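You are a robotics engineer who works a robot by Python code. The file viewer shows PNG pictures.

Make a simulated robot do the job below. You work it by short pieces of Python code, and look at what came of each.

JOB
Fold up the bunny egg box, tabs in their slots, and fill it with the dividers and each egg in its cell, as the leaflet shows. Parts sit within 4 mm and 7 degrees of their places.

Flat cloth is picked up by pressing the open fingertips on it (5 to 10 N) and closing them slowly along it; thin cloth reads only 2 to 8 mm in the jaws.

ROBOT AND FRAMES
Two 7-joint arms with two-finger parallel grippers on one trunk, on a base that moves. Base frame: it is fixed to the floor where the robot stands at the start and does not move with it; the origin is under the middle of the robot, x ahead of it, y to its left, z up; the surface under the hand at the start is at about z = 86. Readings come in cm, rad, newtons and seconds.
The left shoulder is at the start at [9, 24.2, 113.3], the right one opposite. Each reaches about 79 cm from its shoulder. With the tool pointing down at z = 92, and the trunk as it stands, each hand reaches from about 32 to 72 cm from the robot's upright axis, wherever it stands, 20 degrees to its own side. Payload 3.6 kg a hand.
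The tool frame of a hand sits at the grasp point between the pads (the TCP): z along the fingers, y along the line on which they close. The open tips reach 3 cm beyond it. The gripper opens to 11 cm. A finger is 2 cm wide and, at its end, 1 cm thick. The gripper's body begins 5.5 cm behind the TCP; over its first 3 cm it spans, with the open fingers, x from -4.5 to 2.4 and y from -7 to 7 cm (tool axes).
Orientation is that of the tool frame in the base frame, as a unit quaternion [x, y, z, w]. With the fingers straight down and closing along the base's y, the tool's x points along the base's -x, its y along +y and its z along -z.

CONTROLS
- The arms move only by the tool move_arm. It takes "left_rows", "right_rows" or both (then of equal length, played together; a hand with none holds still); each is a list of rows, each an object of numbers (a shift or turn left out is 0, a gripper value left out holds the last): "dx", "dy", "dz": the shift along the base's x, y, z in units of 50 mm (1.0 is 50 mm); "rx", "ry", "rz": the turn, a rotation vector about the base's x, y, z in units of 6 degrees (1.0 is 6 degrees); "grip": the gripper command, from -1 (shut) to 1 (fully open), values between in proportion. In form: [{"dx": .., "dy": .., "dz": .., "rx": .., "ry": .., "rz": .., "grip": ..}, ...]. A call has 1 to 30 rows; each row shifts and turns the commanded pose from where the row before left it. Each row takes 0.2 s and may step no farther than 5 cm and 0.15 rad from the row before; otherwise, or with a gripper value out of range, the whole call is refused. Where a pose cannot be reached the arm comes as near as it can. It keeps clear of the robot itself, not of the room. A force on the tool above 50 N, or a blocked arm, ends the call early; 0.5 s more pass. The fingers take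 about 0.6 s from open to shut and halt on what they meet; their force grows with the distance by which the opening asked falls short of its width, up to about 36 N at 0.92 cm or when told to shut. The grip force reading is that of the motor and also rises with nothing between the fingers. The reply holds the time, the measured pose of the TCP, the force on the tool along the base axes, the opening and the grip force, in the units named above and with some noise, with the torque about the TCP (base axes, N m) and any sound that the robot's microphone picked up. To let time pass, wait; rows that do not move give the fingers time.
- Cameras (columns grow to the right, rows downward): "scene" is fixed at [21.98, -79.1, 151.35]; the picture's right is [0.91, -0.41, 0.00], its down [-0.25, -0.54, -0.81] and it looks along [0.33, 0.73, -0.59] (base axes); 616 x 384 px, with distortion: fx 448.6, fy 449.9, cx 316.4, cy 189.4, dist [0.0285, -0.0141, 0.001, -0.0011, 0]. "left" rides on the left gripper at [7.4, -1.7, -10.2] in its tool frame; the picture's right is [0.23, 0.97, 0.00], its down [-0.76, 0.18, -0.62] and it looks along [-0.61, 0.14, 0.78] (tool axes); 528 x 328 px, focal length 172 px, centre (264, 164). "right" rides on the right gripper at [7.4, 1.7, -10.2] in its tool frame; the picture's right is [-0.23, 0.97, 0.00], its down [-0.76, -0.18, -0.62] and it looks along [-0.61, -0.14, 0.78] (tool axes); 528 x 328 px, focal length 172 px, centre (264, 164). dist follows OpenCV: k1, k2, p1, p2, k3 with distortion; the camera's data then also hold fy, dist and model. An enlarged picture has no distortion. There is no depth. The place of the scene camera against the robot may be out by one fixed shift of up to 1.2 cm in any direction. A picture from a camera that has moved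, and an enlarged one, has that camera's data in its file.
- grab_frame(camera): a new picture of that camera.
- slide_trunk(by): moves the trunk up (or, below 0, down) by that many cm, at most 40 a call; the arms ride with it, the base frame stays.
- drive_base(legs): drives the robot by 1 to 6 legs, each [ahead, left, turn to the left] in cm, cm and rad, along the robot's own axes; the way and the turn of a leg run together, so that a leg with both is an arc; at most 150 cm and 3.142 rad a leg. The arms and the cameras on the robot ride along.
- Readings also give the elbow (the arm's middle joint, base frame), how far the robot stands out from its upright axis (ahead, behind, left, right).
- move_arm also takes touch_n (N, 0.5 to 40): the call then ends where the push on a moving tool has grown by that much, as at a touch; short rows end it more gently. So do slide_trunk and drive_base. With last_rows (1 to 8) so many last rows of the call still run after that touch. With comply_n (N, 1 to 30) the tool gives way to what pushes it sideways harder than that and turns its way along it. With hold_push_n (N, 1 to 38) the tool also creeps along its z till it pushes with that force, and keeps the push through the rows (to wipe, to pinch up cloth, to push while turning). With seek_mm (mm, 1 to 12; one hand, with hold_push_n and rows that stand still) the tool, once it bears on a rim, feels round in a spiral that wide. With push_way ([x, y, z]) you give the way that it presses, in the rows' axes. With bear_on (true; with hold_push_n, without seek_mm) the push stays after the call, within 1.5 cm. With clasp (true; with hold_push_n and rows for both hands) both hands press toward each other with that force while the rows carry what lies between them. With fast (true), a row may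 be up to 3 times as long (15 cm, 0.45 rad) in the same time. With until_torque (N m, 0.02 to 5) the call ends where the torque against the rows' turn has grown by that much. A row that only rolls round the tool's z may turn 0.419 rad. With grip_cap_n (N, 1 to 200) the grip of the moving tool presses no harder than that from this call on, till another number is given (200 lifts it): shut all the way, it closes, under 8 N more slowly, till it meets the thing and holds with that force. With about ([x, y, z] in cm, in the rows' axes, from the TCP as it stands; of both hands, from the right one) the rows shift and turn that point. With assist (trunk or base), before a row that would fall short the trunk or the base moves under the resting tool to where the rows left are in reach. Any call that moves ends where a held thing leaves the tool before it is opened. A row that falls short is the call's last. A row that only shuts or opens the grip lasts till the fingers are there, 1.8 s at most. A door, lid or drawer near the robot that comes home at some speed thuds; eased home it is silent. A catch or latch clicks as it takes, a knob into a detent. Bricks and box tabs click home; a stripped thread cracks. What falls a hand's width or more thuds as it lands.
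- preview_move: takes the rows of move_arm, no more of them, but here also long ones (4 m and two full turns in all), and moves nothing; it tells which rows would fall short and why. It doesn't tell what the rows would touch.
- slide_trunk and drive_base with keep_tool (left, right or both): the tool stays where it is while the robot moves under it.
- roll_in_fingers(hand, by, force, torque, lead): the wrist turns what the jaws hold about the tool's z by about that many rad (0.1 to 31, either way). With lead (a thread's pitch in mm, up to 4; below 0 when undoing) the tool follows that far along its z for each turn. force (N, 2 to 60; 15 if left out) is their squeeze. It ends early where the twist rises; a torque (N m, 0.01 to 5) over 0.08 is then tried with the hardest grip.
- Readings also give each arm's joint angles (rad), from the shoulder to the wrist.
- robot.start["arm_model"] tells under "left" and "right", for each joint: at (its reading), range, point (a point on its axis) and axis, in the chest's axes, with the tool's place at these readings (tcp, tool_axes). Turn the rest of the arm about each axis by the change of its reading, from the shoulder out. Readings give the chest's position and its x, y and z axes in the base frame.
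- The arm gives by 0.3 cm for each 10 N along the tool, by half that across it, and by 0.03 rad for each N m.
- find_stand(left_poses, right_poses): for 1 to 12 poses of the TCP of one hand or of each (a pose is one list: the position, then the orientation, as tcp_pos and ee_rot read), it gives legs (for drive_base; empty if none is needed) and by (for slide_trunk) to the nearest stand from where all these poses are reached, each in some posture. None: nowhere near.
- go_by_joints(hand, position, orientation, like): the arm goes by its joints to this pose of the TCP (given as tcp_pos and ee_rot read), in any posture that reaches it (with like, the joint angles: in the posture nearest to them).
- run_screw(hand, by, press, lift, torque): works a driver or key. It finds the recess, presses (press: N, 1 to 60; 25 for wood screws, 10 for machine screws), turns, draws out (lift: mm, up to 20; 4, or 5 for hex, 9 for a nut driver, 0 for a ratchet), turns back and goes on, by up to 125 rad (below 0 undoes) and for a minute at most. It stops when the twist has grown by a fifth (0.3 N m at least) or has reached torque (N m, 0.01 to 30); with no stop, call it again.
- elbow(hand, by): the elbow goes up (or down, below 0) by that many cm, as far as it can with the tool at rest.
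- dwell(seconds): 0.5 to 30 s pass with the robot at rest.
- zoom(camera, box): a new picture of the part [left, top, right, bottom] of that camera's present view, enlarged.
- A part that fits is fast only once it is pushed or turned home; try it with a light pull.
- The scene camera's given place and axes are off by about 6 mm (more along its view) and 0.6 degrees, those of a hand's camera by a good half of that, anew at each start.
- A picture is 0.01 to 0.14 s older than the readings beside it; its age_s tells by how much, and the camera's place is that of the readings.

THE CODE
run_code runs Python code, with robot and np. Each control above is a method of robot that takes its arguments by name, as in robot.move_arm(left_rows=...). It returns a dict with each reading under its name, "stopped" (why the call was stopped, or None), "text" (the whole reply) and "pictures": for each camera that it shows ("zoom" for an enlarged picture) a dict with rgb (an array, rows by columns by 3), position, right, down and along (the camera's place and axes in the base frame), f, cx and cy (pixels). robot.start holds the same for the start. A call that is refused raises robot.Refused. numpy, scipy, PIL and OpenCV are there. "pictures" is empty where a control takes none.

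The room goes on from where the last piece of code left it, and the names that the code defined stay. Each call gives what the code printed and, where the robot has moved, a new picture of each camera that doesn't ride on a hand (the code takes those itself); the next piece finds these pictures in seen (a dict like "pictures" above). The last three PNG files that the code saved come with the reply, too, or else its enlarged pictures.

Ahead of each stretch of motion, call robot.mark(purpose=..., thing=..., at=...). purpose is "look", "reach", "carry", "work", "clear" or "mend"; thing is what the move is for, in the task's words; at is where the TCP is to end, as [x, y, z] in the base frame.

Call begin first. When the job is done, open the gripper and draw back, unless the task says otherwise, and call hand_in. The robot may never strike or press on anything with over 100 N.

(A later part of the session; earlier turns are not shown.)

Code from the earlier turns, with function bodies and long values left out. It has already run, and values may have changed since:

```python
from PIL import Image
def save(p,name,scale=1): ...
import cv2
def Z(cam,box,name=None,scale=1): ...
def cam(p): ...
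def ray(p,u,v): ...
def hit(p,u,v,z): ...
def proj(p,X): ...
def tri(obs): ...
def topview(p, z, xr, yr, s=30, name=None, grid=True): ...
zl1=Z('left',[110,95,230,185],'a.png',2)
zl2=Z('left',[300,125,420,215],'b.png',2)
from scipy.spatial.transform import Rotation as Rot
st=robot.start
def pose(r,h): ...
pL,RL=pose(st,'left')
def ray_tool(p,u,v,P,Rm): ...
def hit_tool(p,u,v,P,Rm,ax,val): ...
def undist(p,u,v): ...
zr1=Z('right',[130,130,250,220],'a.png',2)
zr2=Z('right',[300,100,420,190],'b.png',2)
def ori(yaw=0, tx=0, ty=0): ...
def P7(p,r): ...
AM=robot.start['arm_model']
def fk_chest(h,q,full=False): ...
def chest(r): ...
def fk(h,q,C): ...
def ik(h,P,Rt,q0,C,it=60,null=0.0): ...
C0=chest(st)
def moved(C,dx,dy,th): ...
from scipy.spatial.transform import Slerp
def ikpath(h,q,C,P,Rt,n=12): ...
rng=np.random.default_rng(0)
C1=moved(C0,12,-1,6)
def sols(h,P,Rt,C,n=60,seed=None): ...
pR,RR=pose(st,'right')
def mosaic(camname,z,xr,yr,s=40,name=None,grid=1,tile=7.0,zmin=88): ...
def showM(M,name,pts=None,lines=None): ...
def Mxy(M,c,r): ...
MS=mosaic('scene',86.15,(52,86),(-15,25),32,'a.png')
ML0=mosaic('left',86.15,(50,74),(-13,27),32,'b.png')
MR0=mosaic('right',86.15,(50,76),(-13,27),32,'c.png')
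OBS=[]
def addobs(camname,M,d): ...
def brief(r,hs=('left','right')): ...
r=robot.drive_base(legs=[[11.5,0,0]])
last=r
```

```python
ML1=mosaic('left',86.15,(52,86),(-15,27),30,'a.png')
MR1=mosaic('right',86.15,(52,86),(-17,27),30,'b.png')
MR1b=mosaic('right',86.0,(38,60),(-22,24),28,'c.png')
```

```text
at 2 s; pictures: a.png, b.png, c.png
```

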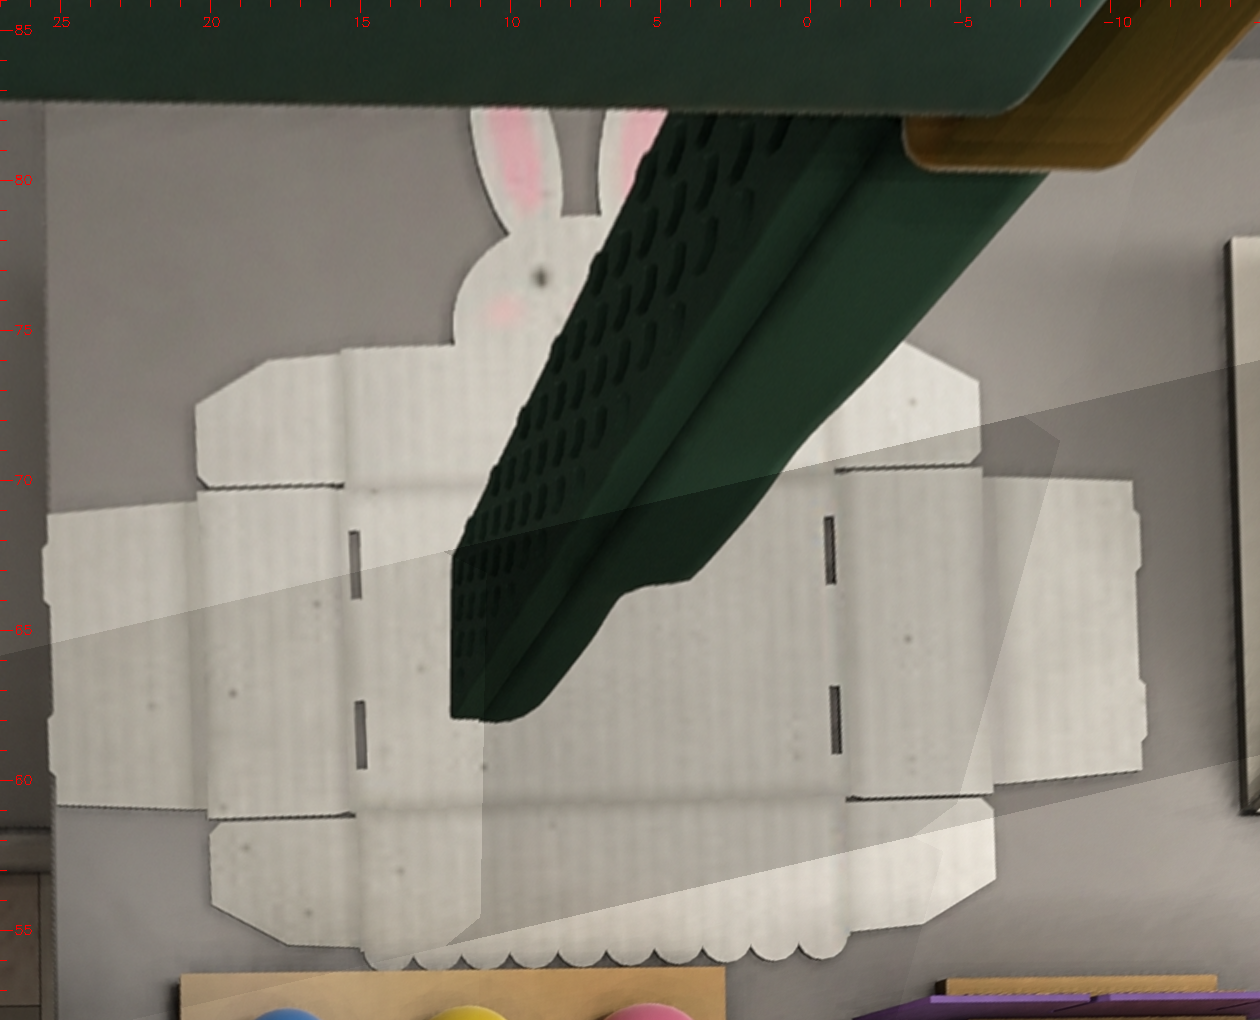

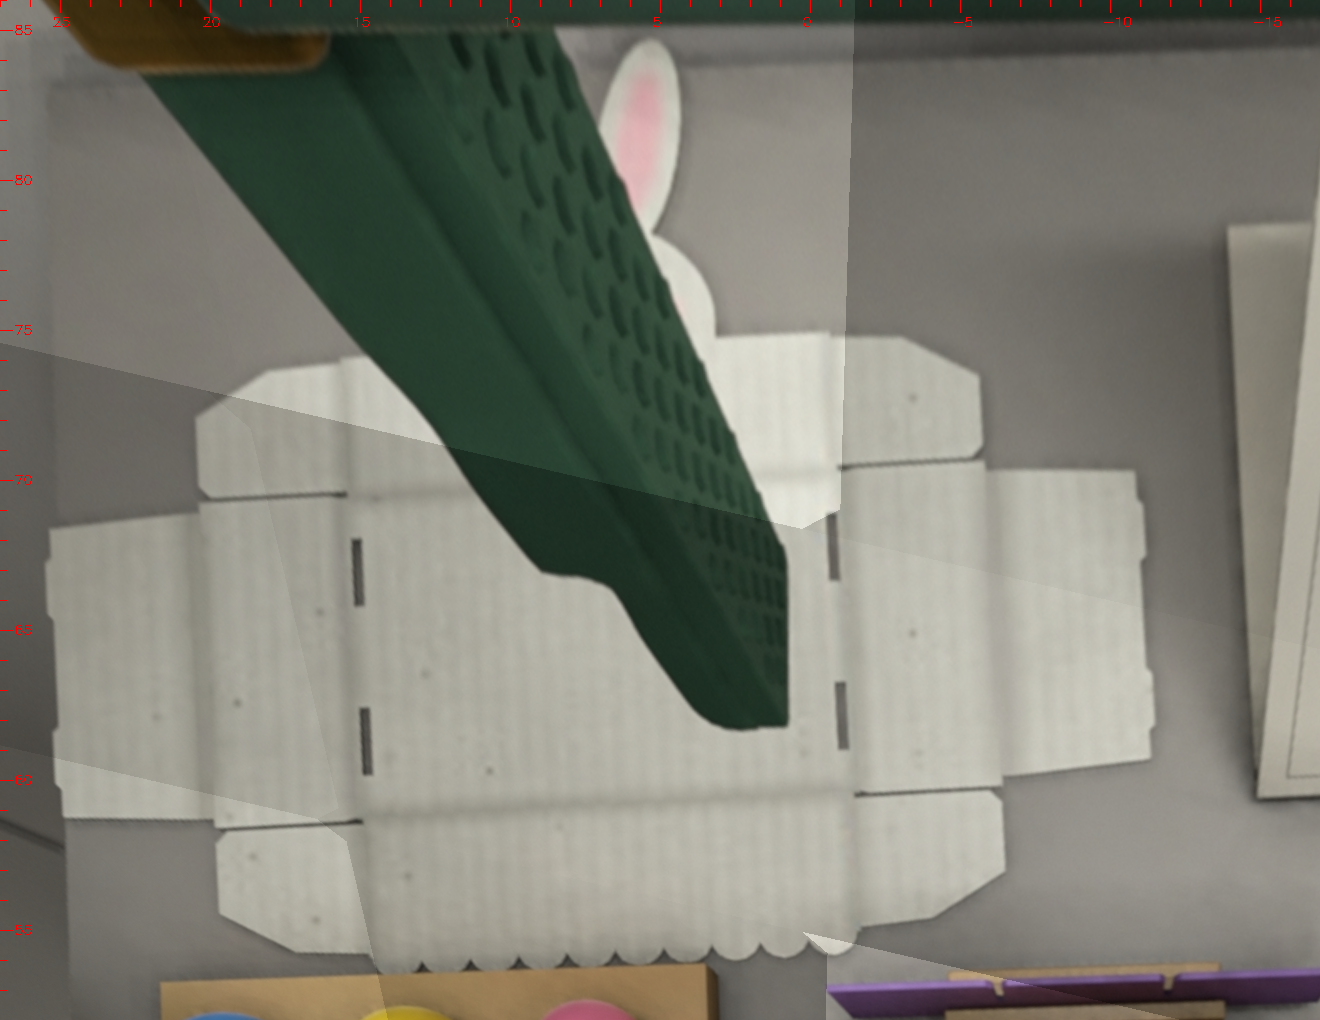

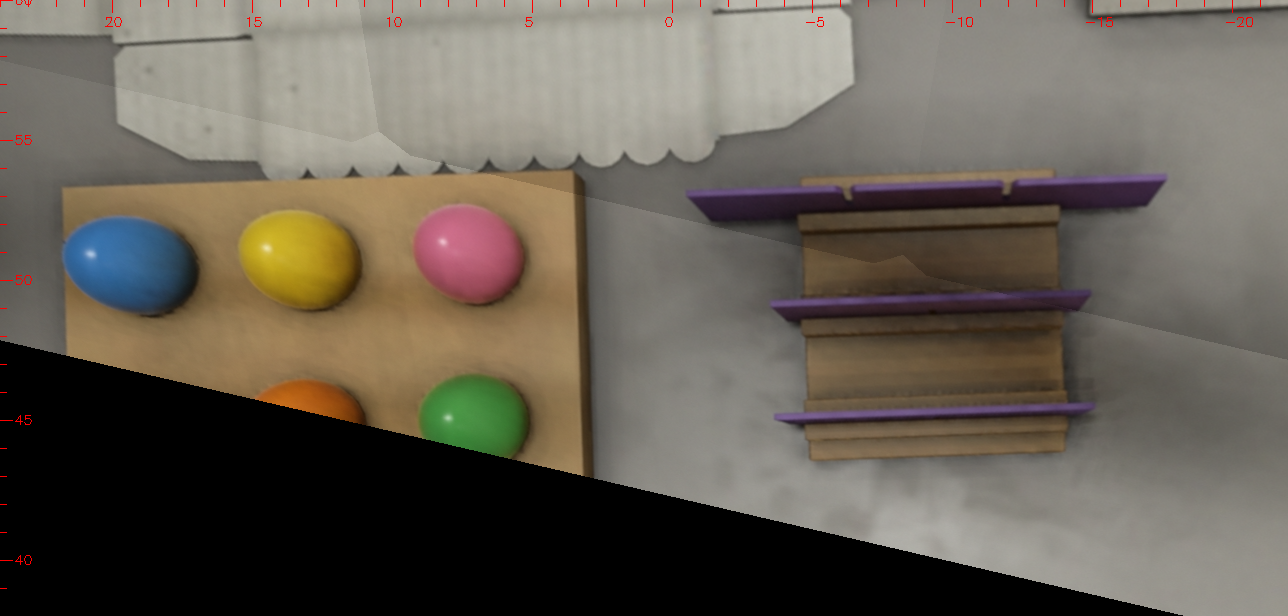

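```python
addobs('left',ML1,dict(sLB=(355,565),sLF=(361,735),sRB=(830,550),sRF=(836,720),A=(233,693),B=(908,638),D=(484,767),cFL=(212,904),cFR=(995,879),iRF=(1142,769),iLF=(57,805),iLB=(47,514),cBL=(195,405),cBR=(979,381),iRB=(1132,481),wBL=(341,350)))
addobs('right',MR1,dict(sLB=(357,572),sLF=(366,741),sRB=(833,546),sRF=(842,715),A=(237,703),B=(912,633),D=(489,771),cFL=(220,913),cFR=(1005,870),iRF=(1151,758),iLF=(63,817),iLB=(49,529),cBL=(195,419),cBR=(979,375),iRB=(1135,471),wBL=(340,358),wBR=(829,332)))
addobs('scene',MS,dict(cBL=(218,456),wBL=(372,396)))
TZ=86.0
BOX=dict(c=np.array([64.55,7.1,TZ]),psi=2.3)
def RB(): return Rot.from_euler('z',BOX['psi'],degrees=True)
def B(u,v,w): return BOX['c']+RB().apply([u,v,w])
def toB(P): return RB().inv().apply(np.asarray(P)-BOX['c'])
def O(yaw=0,tv=0,tu=0): return RB()*ori(yaw,tv,tu)   # lean toward +v, toward +u
def tcp_for(pt,Rm,off): return np.asarray(pt)-Rm.apply(off)
C1=chest(last)
Pg=np.array([66,0.3,101.]); Rg=O(90)
qg,e=ik('right',Pg,Rg,[1.7,0.25,-1.6,1.4,1.95,-1.8,0.2],C1); print(qg.round(2),e)
q0=np.array(last['right_joint angles'])
for s in np.linspace(0,1,11):
    p,A,pts,axs=fk('right',q0+(qg-q0)*s,C1); print(round(s,1),p.round(0),'wrist',pts[5].round(0),'cam',(p+A@[8.2,1.8,-11.2]).round(0),'elb',pts[3].round(0))
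```

```text
[ 1.9   0.11 -1.55  1.25  2.36 -2.02  0.21] 1.2772129567087038e-06
0.0 [ 51. -12. 114.] wrist [ 51. -12. 133.] cam [ 43. -10. 126.] elb [ 43. -39. 130.]
0.1 [ 50.  -4. 115.] wrist [ 53. -10. 133.] cam [ 44.  -5. 128.] elb [ 44. -38. 129.]
0.2 [ 49.   3. 119.] wrist [ 55.  -9. 132.] cam [ 46.  -1. 132.] elb [ 45. -36. 128.]
0.3 [ 52.   9. 125.] wrist [ 57.  -8. 131.] cam [ 52.   1. 136.] elb [ 47. -35. 127.]
0.4 [ 58.  12. 129.] wrist [ 58.  -7. 130.] cam [ 59.   1. 138.] elb [ 48. -34. 126.]
0.5 [ 66.  12. 130.] wrist [ 60.  -6. 129.] cam [ 67.  -0. 136.] elb [ 49. -32. 125.]
0.6 [ 73.  11. 127.] wrist [ 61.  -4. 127.] cam [ 72.  -3. 130.] elb [ 50. -31. 124.]
0.7 [ 77.   8. 119.] wrist [ 63.  -3. 126.] cam [ 74.  -5. 123.] elb [ 50. -29. 122.]
0.8 [ 76.   5. 111.] wrist [ 64.  -2. 124.] cam [ 71.  -7. 117.] elb [ 51. -28. 121.]
0.9 [ 72.   2. 104.] wrist [ 65.  -1. 122.] cam [ 68.  -8. 113.] elb [ 51. -26. 119.]
1.0 [ 66.   0. 101.] wrist [ 66.   0. 120.] cam [ 65.  -8. 112.] elb [ 52. -25. 118.]
at 2 s; pictures: none, as the robot has not moved
```

```python
Rg=O(90,0,2.0); Pg=B(5.05,-6.55,11)
qg,e=ik('right',Pg,Rg,[1.75,0.2,-1.6,1.3,2.1,-1.85,0.15],C1); print(qg.round(2),e,Pg)
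robot.mark(purpose='reach',thing='bunny wall of the box',at=[float(x) for x in Pg])
r=robot.go_by_joints(hand='right',position=[float(x) for x in Pg],orientation=[float(x) for x in Rg.as_quat()],like=[float(x) for x in qg]); last=r
brief(r); print(r['right_joint angles'],r['chest position'],Rg.as_quat())
MR2=mosaic('right',86.15,(52,86),(-15,27),30,'a.png')
save(MR2['base'],'b.png',2);
```

```text
[ 1.81 -0.   -1.56  0.96  2.29 -2.    0.01] 8.748326715300905e-05 [69.85879494  0.75794226 97.        ]
t=7.2 stopped=None
 left: p=[52.74, 24.38, 112.87] q=[0.0, 1.0, 0.0, 0.0] F=[0.5, 0.5, -0.8] M=[0.01, 0.0, -0.01] w=11.0 gf=0.1
 right: p=[69.96, 0.76, 97.04] q=[0.721, -0.693, -0.011, 0.013] F=[0.0, 0.6, -0.8] M=[0.01, 0.0, 0.01] w=11.0 gf=0.1 
 
[1.822, 0.003, -1.562, 0.974, 2.292, -1.991, 0.019] [18.76, -0.03, 113.56] [-0.72104611  0.69266725  0.01209055 -0.01258591]
at 7 s; pictures: scene, a.png, b.png
```

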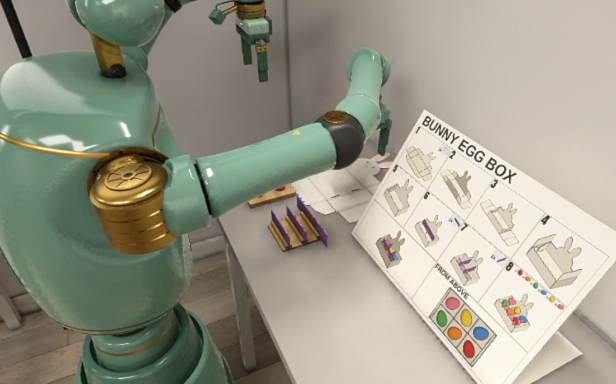

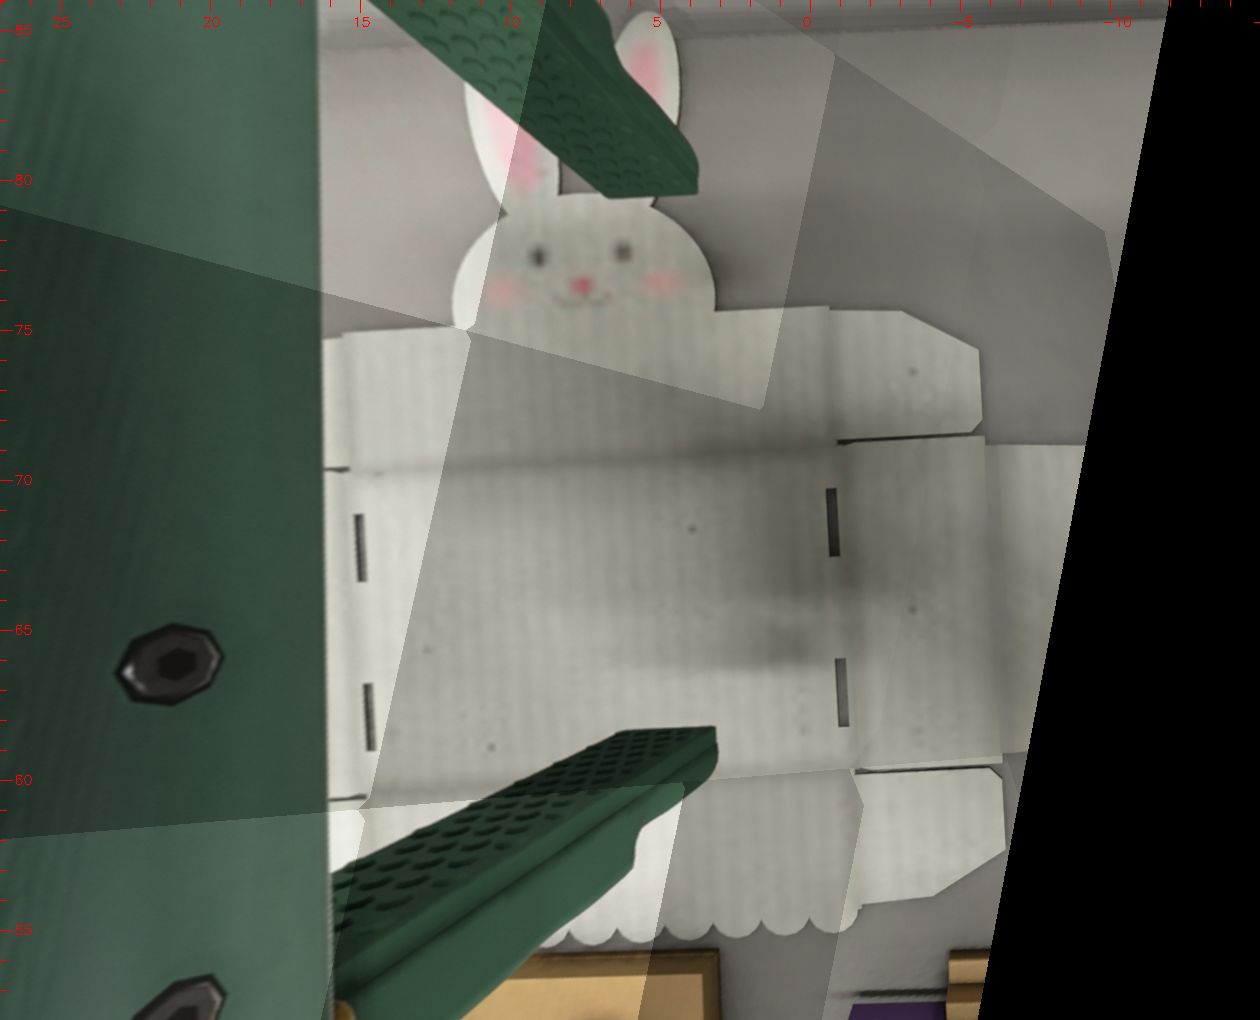

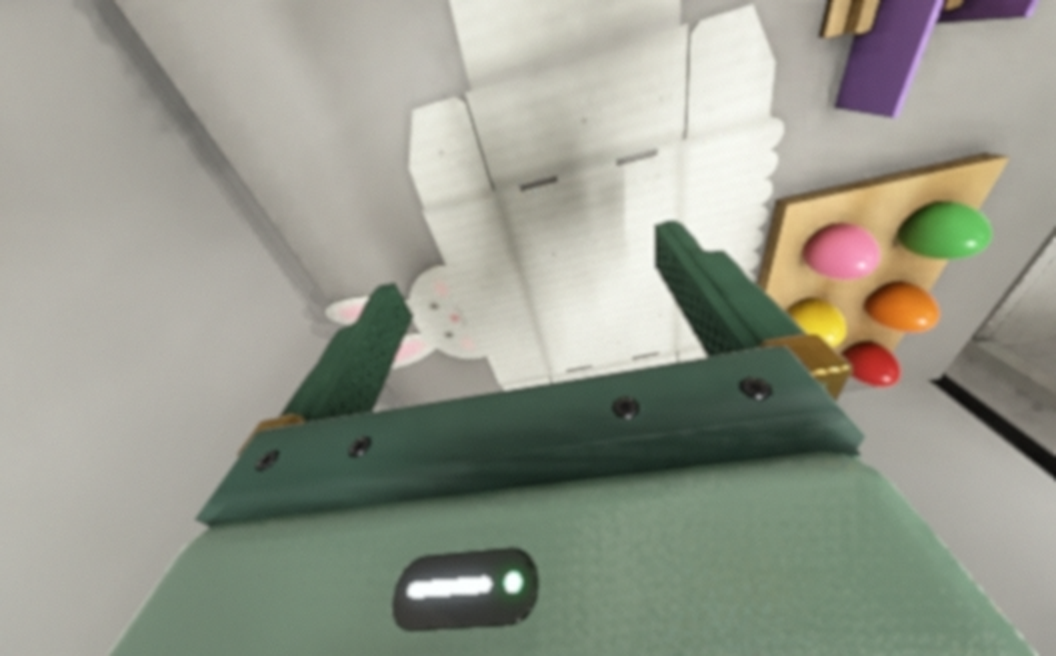

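```python
addobs('right',MR2,dict(sLB=(361,548),sLF=(370,717),sRB=(833,522),sRF=(842,692),B=(913,609),C=(692,529),D=(491,747),cFR=(1005,849),cBR=(978,349),wBL=(342,333),wBR=(829,306),eyeL=(539,257),hR=(714,311)))
addobs('left',ML1,dict(eyeL=(541,277)))
addobs('right',MR1,dict(hR=(715,337)))
CMD={}
def sync(h,r=None):
    r=r or last; CMD[h]=pose(r,h)
sync('left'); sync('right')
GR={'left':1.0,'right':1.0}
def g_of(w): return float(np.clip(w/5.5-1,-1,1))
def rows_from(h,poses,grips=None):
    p,Rm=CMD[h]; rows=[]
    for i,(P,Rt) in enumerate(poses):
        d=(np.asarray(P)-p)/5; rv=(Rt*Rm.inv()).as_rotvec()/np.radians(6)
        row=dict(dx=float(d[0]),dy=float(d[1]),dz=float(d[2]),rx=float(rv[0]),ry=float(rv[1]),rz=float(rv[2]))
        if grips is not None and grips[i] is not None: row['grip']=float(grips[i])
        rows.append(row); p,Rm=np.asarray(P,float),Rt
    return rows
def path(h,wps,step=2.5,rstep=0.11,n=None,ease=True,blend=2.0,start=None):
    """smooth path through waypoints [(P,R)], corners rounded"""
    pts=[start or CMD[h]]+[(np.asarray(P,float),Rt) for P,Rt in wps]
    cost=[max(np.linalg.norm(b[0]-a[0])/step,(b[1]*a[1].inv()).magnitude()/rstep,1e-3) for a,b in zip(pts,pts[1:])]
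    T=np.r_[0,np.cumsum(cost)]
    sl=Slerp(T,Rot.concatenate([p[1] for p in pts])); PP=np.array([p[0] for p in pts])
    N=n or int(np.ceil(T[-1]*(1.25 if ease else 1)))+(1 if ease else 0)
    s=np.linspace(0,1,N+1)[1:]
    if ease: s=0.55*s+0.45*(3*s**2-2*s**3)
    out=[]
    for t in s*T[-1]:
        hw=min(blend/step/2,t,T[-1]-t) if len(wps)>1 else 0
        tt=np.clip(t+np.linspace(-hw,hw,7),0,T[-1])
        out.append((np.array([np.interp(tt,T,PP[:,k]).mean() for k in range(3)]),sl(min(t,T[-1]))))
    return out
def play(left=None,right=None,gl=None,gr=None,quiet=False,preview=False,**kw):
    global last
    ps={'left':left,'right':right}; gs={'left':gl,'right':gr}
    N=max(len(p) for p in ps.values() if p); G={}
    for h in ps:
        if ps[h] is None: continue
        ps[h]=list(ps[h])+[ps[h][-1]]*(N-len(ps[h])); g=gs[h]
        G[h]=None if g is None else ([g]*N if np.isscalar(g) else list(g)+[g[-1]]*(N-len(g)))
    for i in range(0,N,30):
        a={h+'_rows':rows_from(h,ps[h][i:i+30],G[h][i:i+30] if G[h] else None) for h in G}
        if preview:
            print(robot.preview_move(**a)['text']); return
        r=robot.move_arm(**a,**kw); last=r
        for h in G:
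            if r['stopped'] or 'hold_push_n' in kw or 'comply_n' in kw: sync(h,r)
            else: CMD[h]=ps[h][i:i+30][-1]
        if r['stopped']: break
    if not quiet: brief(r)
    return r
def mark(p,t,at): robot.mark(purpose=p,thing=t,at=[round(float(x),1) for x in at])
RH=O(-90,30)
tipH=B(0,4.8,0.15)
PH=tcp_for(tipH,RH,[1.35,0,2.9]); print(PH)
pl=path('left',[(PH+[0,1.0,6],RH)],step=3)
print(len(pl)); play(left=pl,gl=g_of(3),preview=True)
```

```text
[64.34609575 12.17677253 89.33647367]
20
every row is in reach
at 7 s; pictures: scene
```

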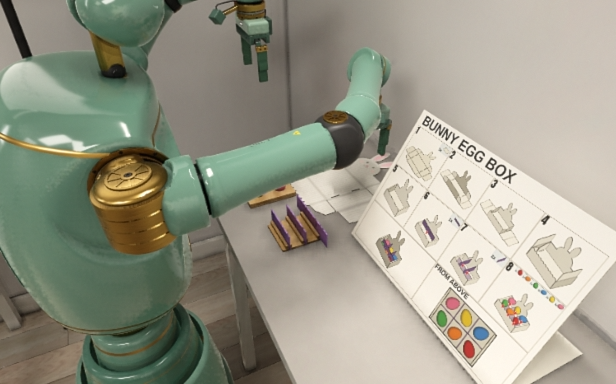

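```python
mark('reach','base of the box (to hold it down)',pl[-1][0])
r=play(left=pl,gl=g_of(3)); print(r['left_joint angles'],r['left_elbow'],r['chest position'])
ML2=mosaic('left',86.15,(52,86),(-15,27),30,'a.png')
save(ML2['base'],'b.png',2);
```

```text
t=11.7 stopped=None
 left: p=[64.28, 13.08, 95.18] q=[0.67, 0.696, -0.18, 0.186] F=[0.2, 0.4, -0.1] M=[-0.04, 0.0, -0.03] w=3.02 gf=0.1
 right: p=[69.96, 0.77, 97.02] q=[0.721, -0.693, -0.011, 0.012] F=[0.3, -0.2, -0.2] M=[0.0, 0.01, -0.01] w=11.0 gf=0.1 
 left joints allow a turn about the tool's z of: [3.491, -3.84]
[1.365, 0.717, -1.054, 1.735, 2.124, -1.703, -0.093] [44.61, 42.73, 104.68] [18.75, -0.03, 113.56]
at 12 s; pictures: scene, a.png, b.png
```

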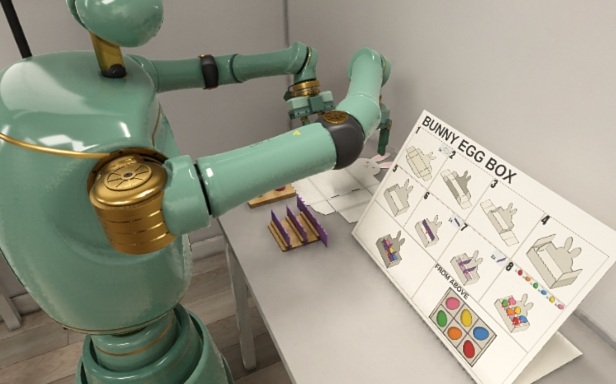

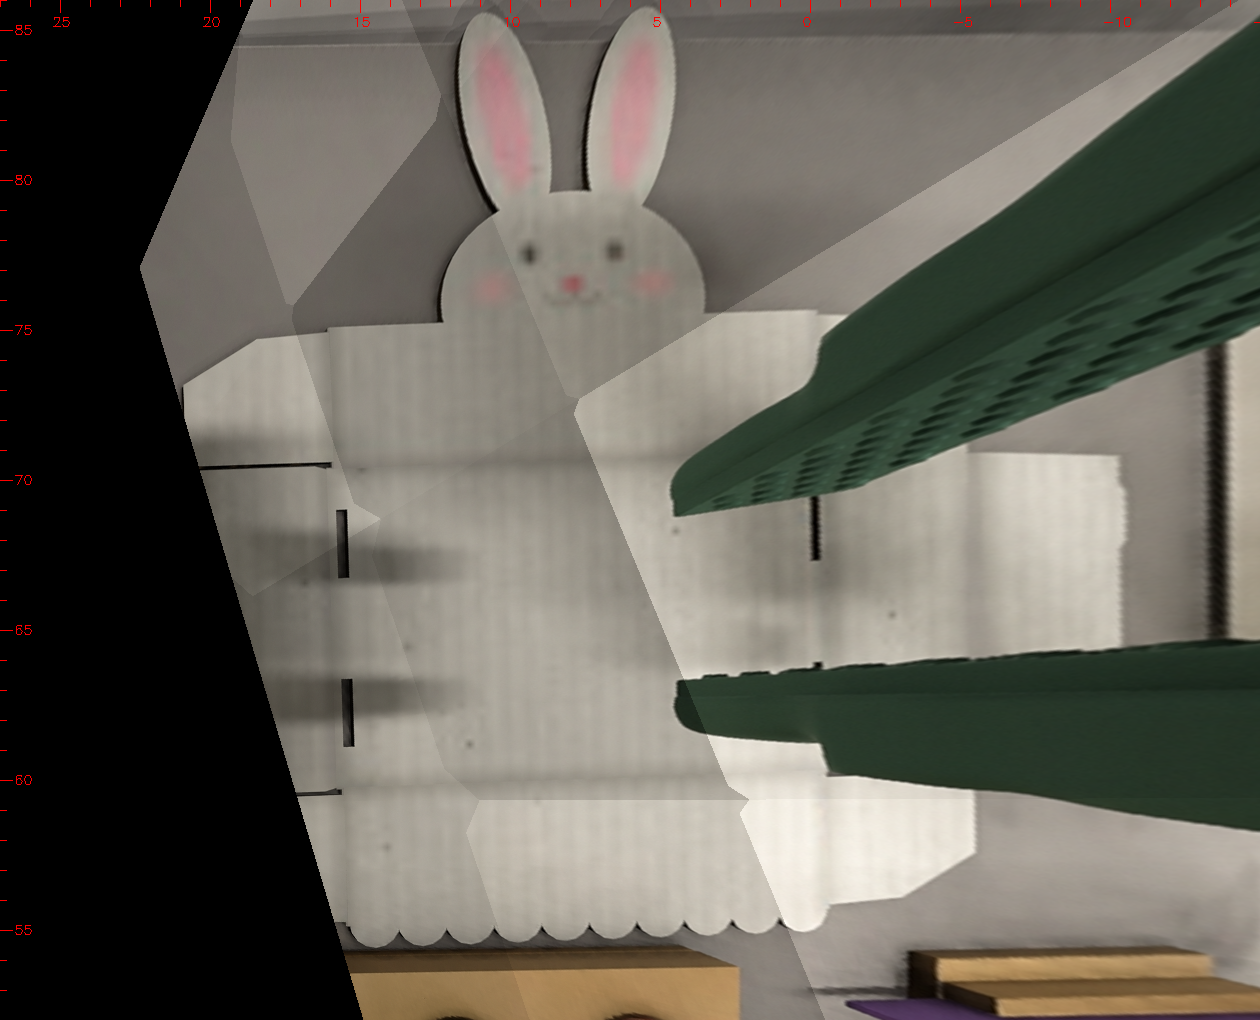

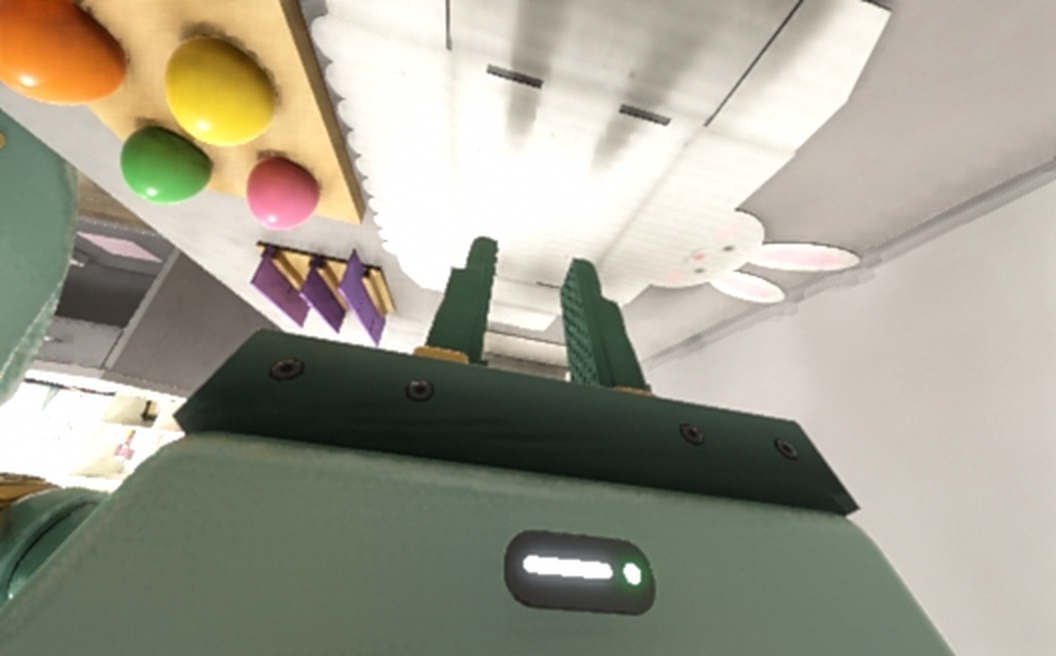

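```python
addobs('left',ML2,dict(sLB=(342,543),sLF=(348,713),B=(892,614),C=(676,531),D=(469,744),cFR=(975,852),cBL=(183,385),wBL=(328,328),wBR=(817,310),eyeL=(529,254),hR=(704,313),iRB=(1119,456)))
TOBS=[]
def addtool(camname,p,PR,name,sy,w,u,v): TOBS.append((camname,{k:x for k,x in p.items() if k!='rgb'},PR,name,sy,w,u,v))
for p,PR,cn,l in [(zl1,(pL,RL),'left',[('a',-1,741,99),('b',-1,740,255)]),(zl2,(pL,RL),'left',[('a',1,306,101),('b',1,238,222)]),(zr1,(pR,RR),'right',[('a',-1,582,82),('b',-1,650,204)]),(zr2,(pR,RR),'right',[('a',1,288,92),('b',1,290,240)])]:
    for nm,sy,u,v in l: addtool(cn,p,PR,nm,sy,11,u/2,v/2)
from scipy.optimize import least_squares
def corrected(p,c):
    A=np.array([p['right'],p['down'],p['along']]).T; U,_,Vt=np.linalg.svd(A); A=U@Vt
    q=dict(p); q['position']=np.array(p['position'])+A@c[:3]; A2=A@Rot.from_rotvec(c[3:]).as_matrix()
    q['right'],q['down'],q['along']=A2.T; return q
def BA(extra=None):
    feats=sorted({o[2] for o in OBS}); views=sorted({(o[0],tuple(o[1]['position'])) for o in OBS if o[0]!='scene'})
    cams=['scene','left','right']
    x0=np.r_[np.zeros(18),86.15,1.35,-.5,2.9,np.array([np.mean([hit(o[1],o[3],o[4],86.15)[:2] for o in OBS if o[2]==f],0) for f in feats]).ravel(),np.zeros(6*len(views))]
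    nf=len(feats)
    def res(x):
        cc={c:x[6*i:6*i+6] for i,c in enumerate(cams)}; z0=x[18]; F=x[22:22+2*nf].reshape(-1,2); V=x[22+2*nf:].reshape(-1,6); out=[]
        for cn,p,f,u,v in OBS:
            c=cc[cn]+(V[views.index((cn,tuple(p['position'])))] if cn!='scene' else 0)
            out+=list((hit(corrected(p,c),u,v,z0)[:2]-F[feats.index(f)])/0.04)
        for cn,p,(P,Rm),nm,sy,w,u,v in TOBS:
            X=P+Rm.apply([x[19] if nm=='a' else x[20],sy*w/2,x[21]]); o,d=ray(corrected(p,cc[cn]),u,v)
            out+=list(np.cross(X-o,d)/0.1)
        out+=list(cc['scene'][:3]/1.0)+list(cc['scene'][3:]/.012)
        for c in('left','right'): out+=list(cc[c][:3]/.3)+list(cc[c][3:]/.006)
        out+=list((V/np.array([.05]*3+[.002]*3)).ravel())+[(x[21]-2.95)/.1]
        if extra: out+=extra(x)
        return np.array(out)
    s=least_squares(res,x0); x=s.x
    print('rms',np.sqrt(np.mean(s.fun**2)).round(2),'z0',x[18].round(2),'tip',x[19:22].round(2))
    cov=np.linalg.inv(s.jac.T@s.jac); print('sd z0, f0',np.sqrt(np.diag(cov))[[18,22,23]].round(2))
    for i,c in enumerate(cams): print(c,x[6*i:6*i+3].round(2),np.degrees(x[6*i+3:6*i+6]).round(2))
    for v,d in zip(views,x[22+2*nf:].reshape(-1,6)): print(v[0],np.round(v[1],0),d[:3].round(2),np.degrees(d[3:]).round(2))
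    return {c:x[6*i:6*i+6] for i,c in enumerate(cams)},x[18],dict(zip(feats,x[22:22+2*nf].reshape(-1,2)))
CAL,z0,FE=BA()
c=np.mean([FE[k] for k in('sLB','sLF','sRB','sRF')],0); d=FE['sLB']+FE['sLF']-FE['sRB']-FE['sRF']
print(c,np.degrees(np.arctan2(-d[0],d[1])))
BOX['c']=np.r_[c,z0-.15]; BOX['psi']=np.degrees(np.arctan2(-d[0],d[1]))
for k in FE: print(k,toB(np.r_[FE[k],z0]).round(2))
```

```text
rms 0.49 z0 85.89 tip [ 1.21 -0.65  2.94]
sd z0, f0 [0.13 0.05 0.06]
scene [ 0.3  -0.5   0.37] [ 0.32 -0.09 -0.19]
left [-0.15  0.07  0.22] [-0.06  0.23 -0.62]
right [ 0.13 -0.21  0.14] [-0.48 -0.28  0.44]
left [ 34.  23. 123.] [ 0.04  0.03 -0.05] [-0.07 -0.04 -0.01]
left [ 45.  23. 123.] [0.01 0.01 0.03] [-0.05  0.08 -0.05]
left [ 62.  25. 100.] [-0.04 -0.05  0.04] [ 0.12  0.   -0.01]
right [ 32. -10. 125.] [-0.03  0.02 -0.01] [-0.02 -0.03  0.  ]
right [ 44. -10. 125.] [0.08 0.01 0.06] [-0.11  0.06  0.06]
right [ 69.  -7. 107.] [ 0.02 -0.04 -0.06] [0.09 0.04 0.  ]
[65.25514232  7.13343688] 2.604645801509767
A [-1.33 12.2   0.15]
B [ -0.21 -10.48   0.15]
C [ 2.88 -3.24  0.15]
D [-4.07  3.91  0.15]
cBL [ 8.36 13.17  0.15]
cBR [  8.36 -13.17   0.15]
cFL [-8.38 13.13  0.15]
cFR [ -8.37 -13.15   0.15]
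eyeL [12.3   1.41  0.15]
hR [10.13 -4.39  0.15]
iLB [ 4.87 18.21  0.15]
iLF [-4.89 18.19  0.15]
iRB [  4.83 -18.24   0.15]
iRF [ -4.86 -18.21   0.15]
sLB [2.85 7.98 0.15]
sLF [-2.85  7.97  0.15]
sRB [ 2.86 -7.97  0.15]
sRF [-2.86 -7.98  0.15]
wBL [10.09  8.21  0.15]
wBR [10.08 -8.22  0.15]
at 12 s; pictures: none, as the robot has not moved
```

```python
XA,XB,ZT=1.22,-0.64,2.94
def CP(cn,p): return corrected(p,CAL[cn])
RH=O(-90,30); PH=tcp_for(B(0,4.8,0.15),RH,[XA,0,ZT])
RW=O(90,0,2.0)
OFF_far=np.array([0.29,-5.5,ZT])
Pw=tcp_for(B(10.1+0.45,-6.9,0),RW,OFF_far); print(PH,Pw,toB(Pw))
pl=path('left',[(PH+[0,0,0.6],RH)],step=1.5); pr=path('right',[(Pw+[0,0,0.9],RW)],step=1.6)
mark('reach','base and bunny wall of the box',Pw)
r=play(left=pl,right=pr)
mark('work','base of the box (hold it down)',PH)
r=play(left=[CMD['left']]*5,hold_push_n=14,push_way=[0,0,-1],bear_on=True)
print('tip z',(pose(r,'left')[0]+pose(r,'left')[1].apply([XA,0,ZT])).round(2))
save(robot.grab_frame(camera='left')['pictures']['left'],'a.png',2); save(robot.grab_frame(camera='right')['pictures']['right'],'b.png',2);
```

```text
[65.0182224  12.34149981 89.04323307] [70.70615538  0.76457291 88.86727465] [ 5.15595497 -6.61        3.13015626]
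t=14.0 stopped=None
 left: p=[65.01, 12.42, 89.62] q=[0.667, 0.699, -0.18, 0.186] F=[-0.4, 0.7, 0.1] M=[-0.03, -0.01, -0.05] w=3.02 gf=0.0
 right: p=[70.67, 0.78, 89.65] q=[0.724, -0.69, -0.013, 0.013] F=[0.0, 0.1, 0.7] M=[-0.02, 0.02, 0.01] w=11.0 gf=0.1 
 left joints allow a turn about the tool's z of: [2.967, -3.316] | right joints allow a turn about the tool's z of: [3.491, -2.967]
t=15.2 stopped=None
 left: p=[64.96, 12.37, 89.25] q=[0.666, 0.698, -0.182, 0.189] F=[-1.5, 1.4, 15.3] M=[-0.08, 0.09, -0.01] w=3.0 gf=0.0
 right: p=[70.45, 0.78, 89.72] q=[0.724, -0.69, -0.012, 0.012] F=[0.2, -0.1, -0.8] M=[0.01, -0.01, 0.04] w=11.0 gf=0.1 
 left joints allow a turn about the tool's z of: [2.967, -3.316]
tip z [64.97 11.93 86.1 ]
at 15 s; pictures: scene, a.png, b.png
```

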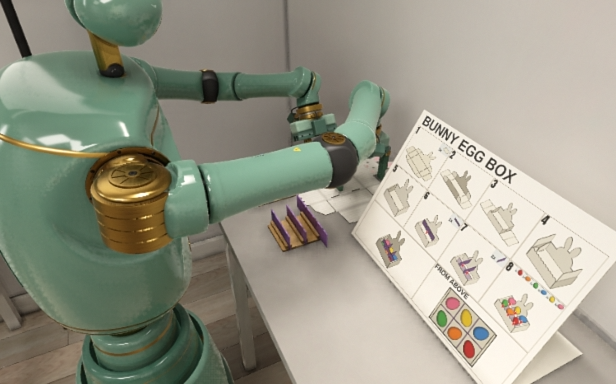

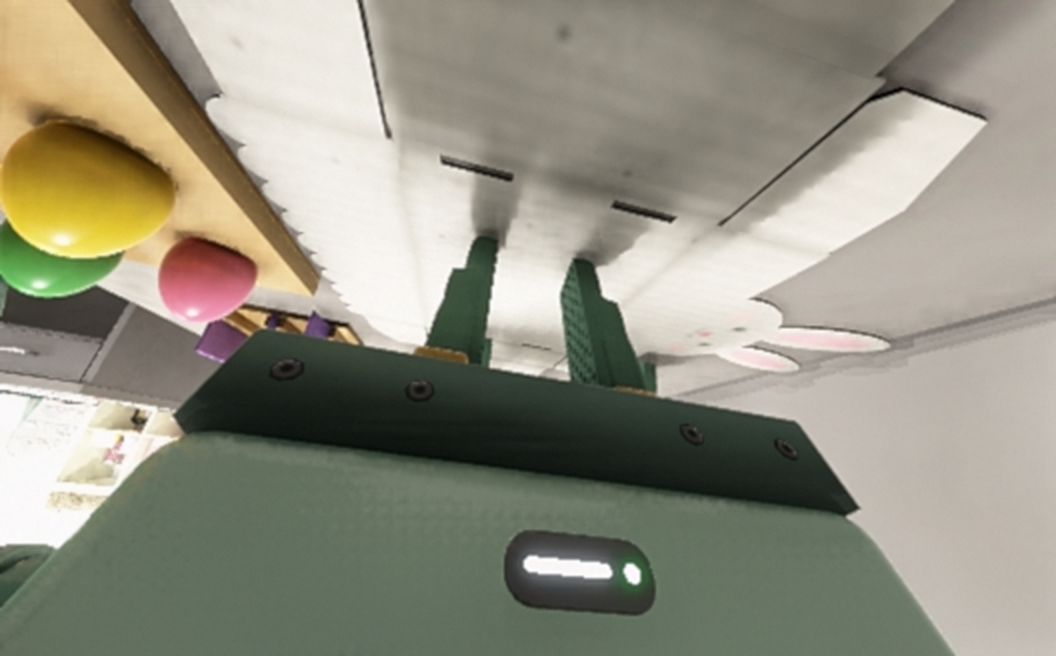

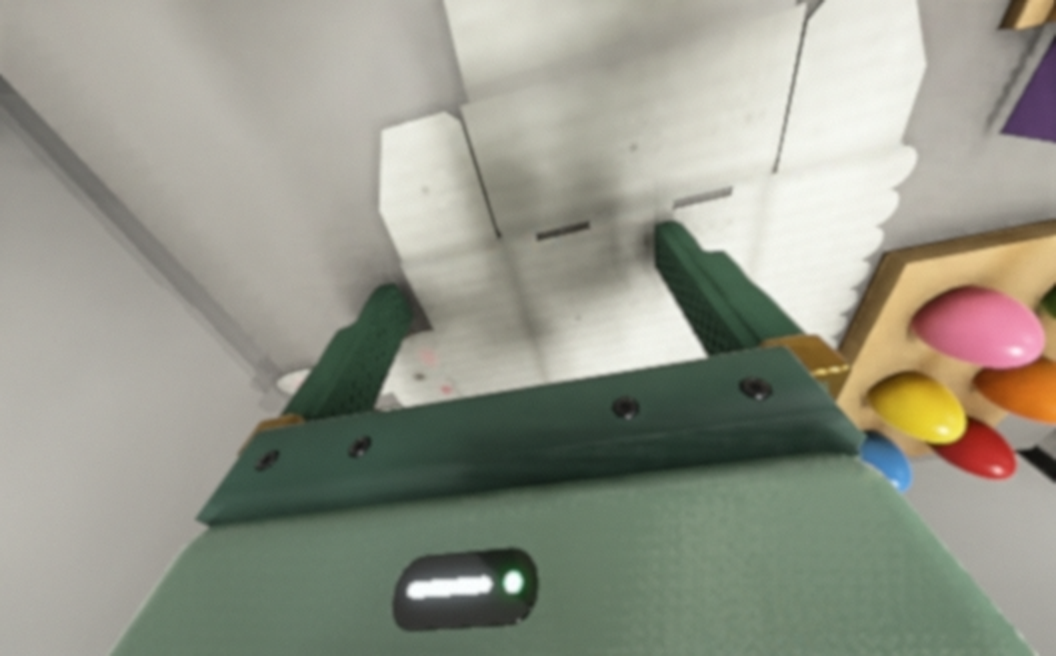

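```python
BOX['c'][2]=85.95
def tip(h,off,r=None):
    P,Rm=pose(r or last,h); return toB(P+Rm.apply(off))
def rel(h,du=0,dv=0,dw=0,n=1):
    P,Rm=CMD[h]; d=RB().apply([du,dv,dw]); return [(P+d*(i+1)/n,Rm) for i in range(n)]
print(tip('right',OFF_far))
mark('reach','edge of the bunny wall',Pw)
P,Rm=CMD['right']
ps=[(P+RB().apply([0.2,0,-0.25]),Rm)]+[(P+RB().apply([0.2,0,-0.25-0.1*i]),Rm) for i in range(1,9)]
r=play(right=ps,touch_n=2.0); print(tip('right',OFF_far),tip('right',[.29,5.5,ZT]))
z=Z('right',[160,115,250,175],'a.png',2)
```

```text
[10.29861654 -6.85632413  0.64491319]
t=16.8 stopped=stopped in row 6 (right hand): the force on the tool changed by as much as was asked; the commanded pose now lies on the row's line, as far along as the tool got
 left: p=[64.96, 12.37, 89.25] q=[0.666, 0.698, -0.181, 0.191] F=[-1.8, 1.7, 13.8] M=[-0.05, 0.05, -0.01] w=3.0 gf=0.0
 right: p=[70.88, 0.59, 89.35] q=[0.724, -0.69, -0.012, 0.012] F=[-0.7, -0.6, 0.2] M=[0.03, -0.02, 0.05] w=11.0 gf=0.0 
 right joints allow a turn about the tool's z of: [3.491, -2.967] | stopped in row 6 (right hand): the force on the tool changed by as much as was asked; the commanded pose now lies on the row's line, as far along as the tool got
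[10.71953794 -7.06566876  0.27491319] [-0.27409511 -7.09464205  0.64799877]
at 17 s; pictures: scene, a.png
```

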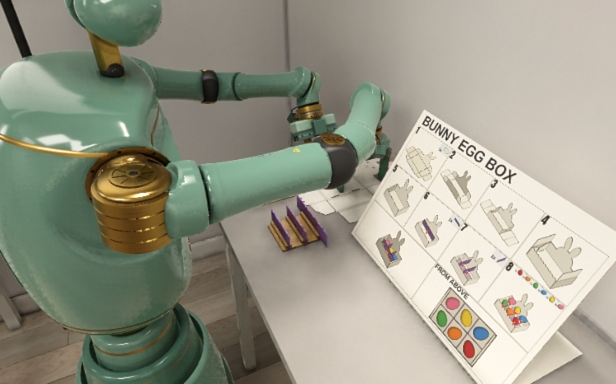

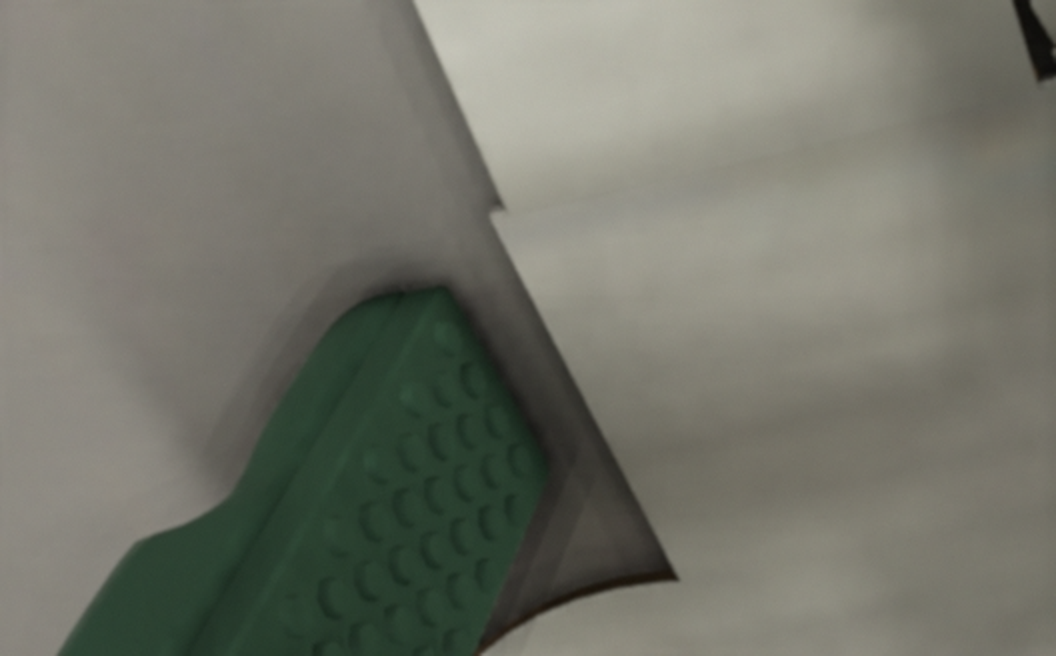

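```python
r=play(right=rel('right',-0.15,0.1,-0.1)*4); print(tip('right',OFF_far))
```

```text
t=17.7 stopped=None
 left: p=[64.96, 12.37, 89.25] q=[0.667, 0.698, -0.181, 0.19] F=[-2.0, 2.2, 14.3] M=[-0.02, 0.05, -0.02] w=3.0 gf=0.0
 right: p=[70.66, 0.93, 89.13] q=[0.724, -0.69, -0.013, 0.01] F=[0.7, -0.2, 3.0] M=[-0.01, -0.16, -0.02] w=11.0 gf=0.1 
 right joints allow a turn about the tool's z of: [3.491, -2.967]
[10.51989225 -6.70327019  0.06191182]
at 18 s; pictures: scene
```

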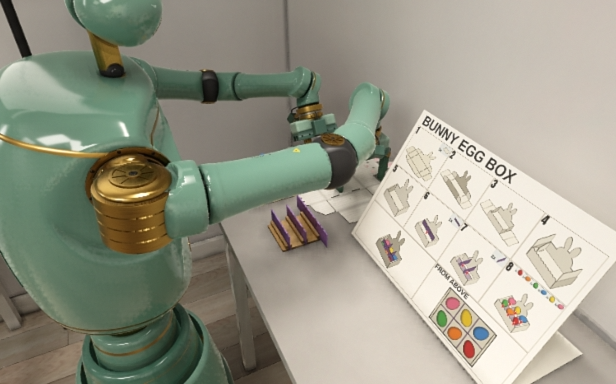

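```python
U=RB().apply([1,0,0]); V=RB().apply([0,1,0]); W3=np.array([0,0,1.])
fl=lambda a:[float(x) for x in a]
mark('work','bunny wall (fold up)',CMD['right'][0]-0.4*U)
r=play(right=[CMD['right']]*7,hold_push_n=6,push_way=fl(-U)); print(tip('right',OFF_far))
z=Z('right',[160,115,250,175],'a.png',2)
```

```text
t=19.4 stopped=None
 left: p=[64.96, 12.37, 89.25] q=[0.666, 0.698, -0.181, 0.19] F=[-1.9, 1.6, 14.4] M=[-0.07, 0.05, -0.01] w=3.0 gf=0.1
 right: p=[70.15, 0.81, 89.1] q=[0.724, -0.69, -0.011, 0.008] F=[2.1, 1.3, 2.2] M=[0.02, -0.26, 0.04] w=11.0 gf=0.0 
 right joints allow a turn about the tool's z of: [3.491, -2.967]
[10.02250432 -6.80041047  0.06253626]
at 19 s; pictures: scene, a.png
```

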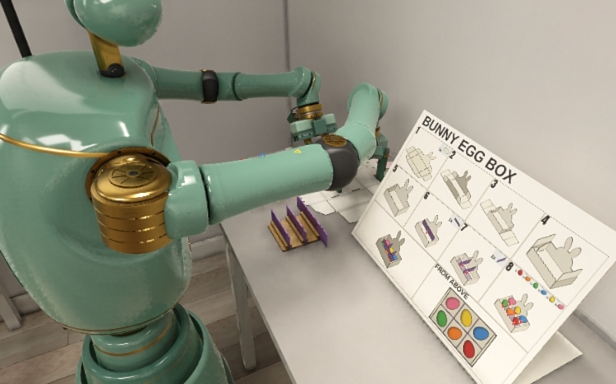

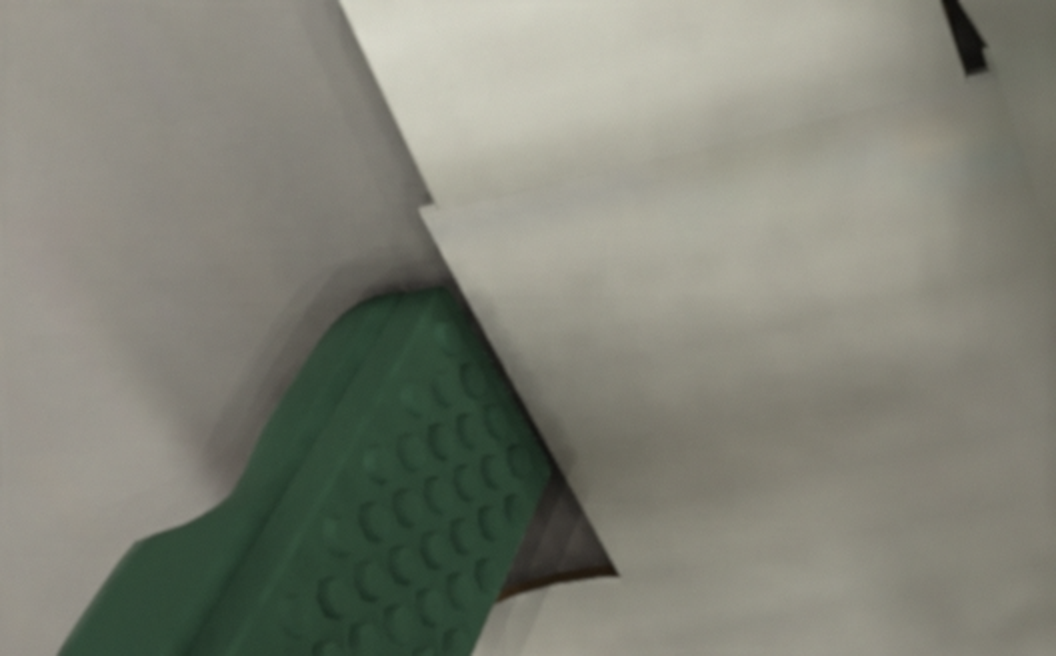

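```python
r=play(right=[CMD['right']]*9,hold_push_n=6,push_way=fl(-U)); print(tip('right',OFF_far))
z=Z('right',[160,115,250,175],'a.png',2)
```

```text
t=21.6 stopped=None
 left: p=[64.96, 12.36, 89.25] q=[0.667, 0.697, -0.181, 0.189] F=[-3.1, 0.8, 14.1] M=[-0.07, 0.06, -0.15] w=3.0 gf=0.0
 right: p=[70.04, 0.82, 89.26] q=[0.723, -0.69, -0.012, 0.009] F=[5.7, 1.3, 2.2] M=[0.06, -0.32, 0.06] w=11.0 gf=0.4 
 right joints allow a turn about the tool's z of: [3.491, -2.967]
[ 9.90388245 -6.79272345  0.2070816 ]
at 22 s; pictures: scene, a.png
```

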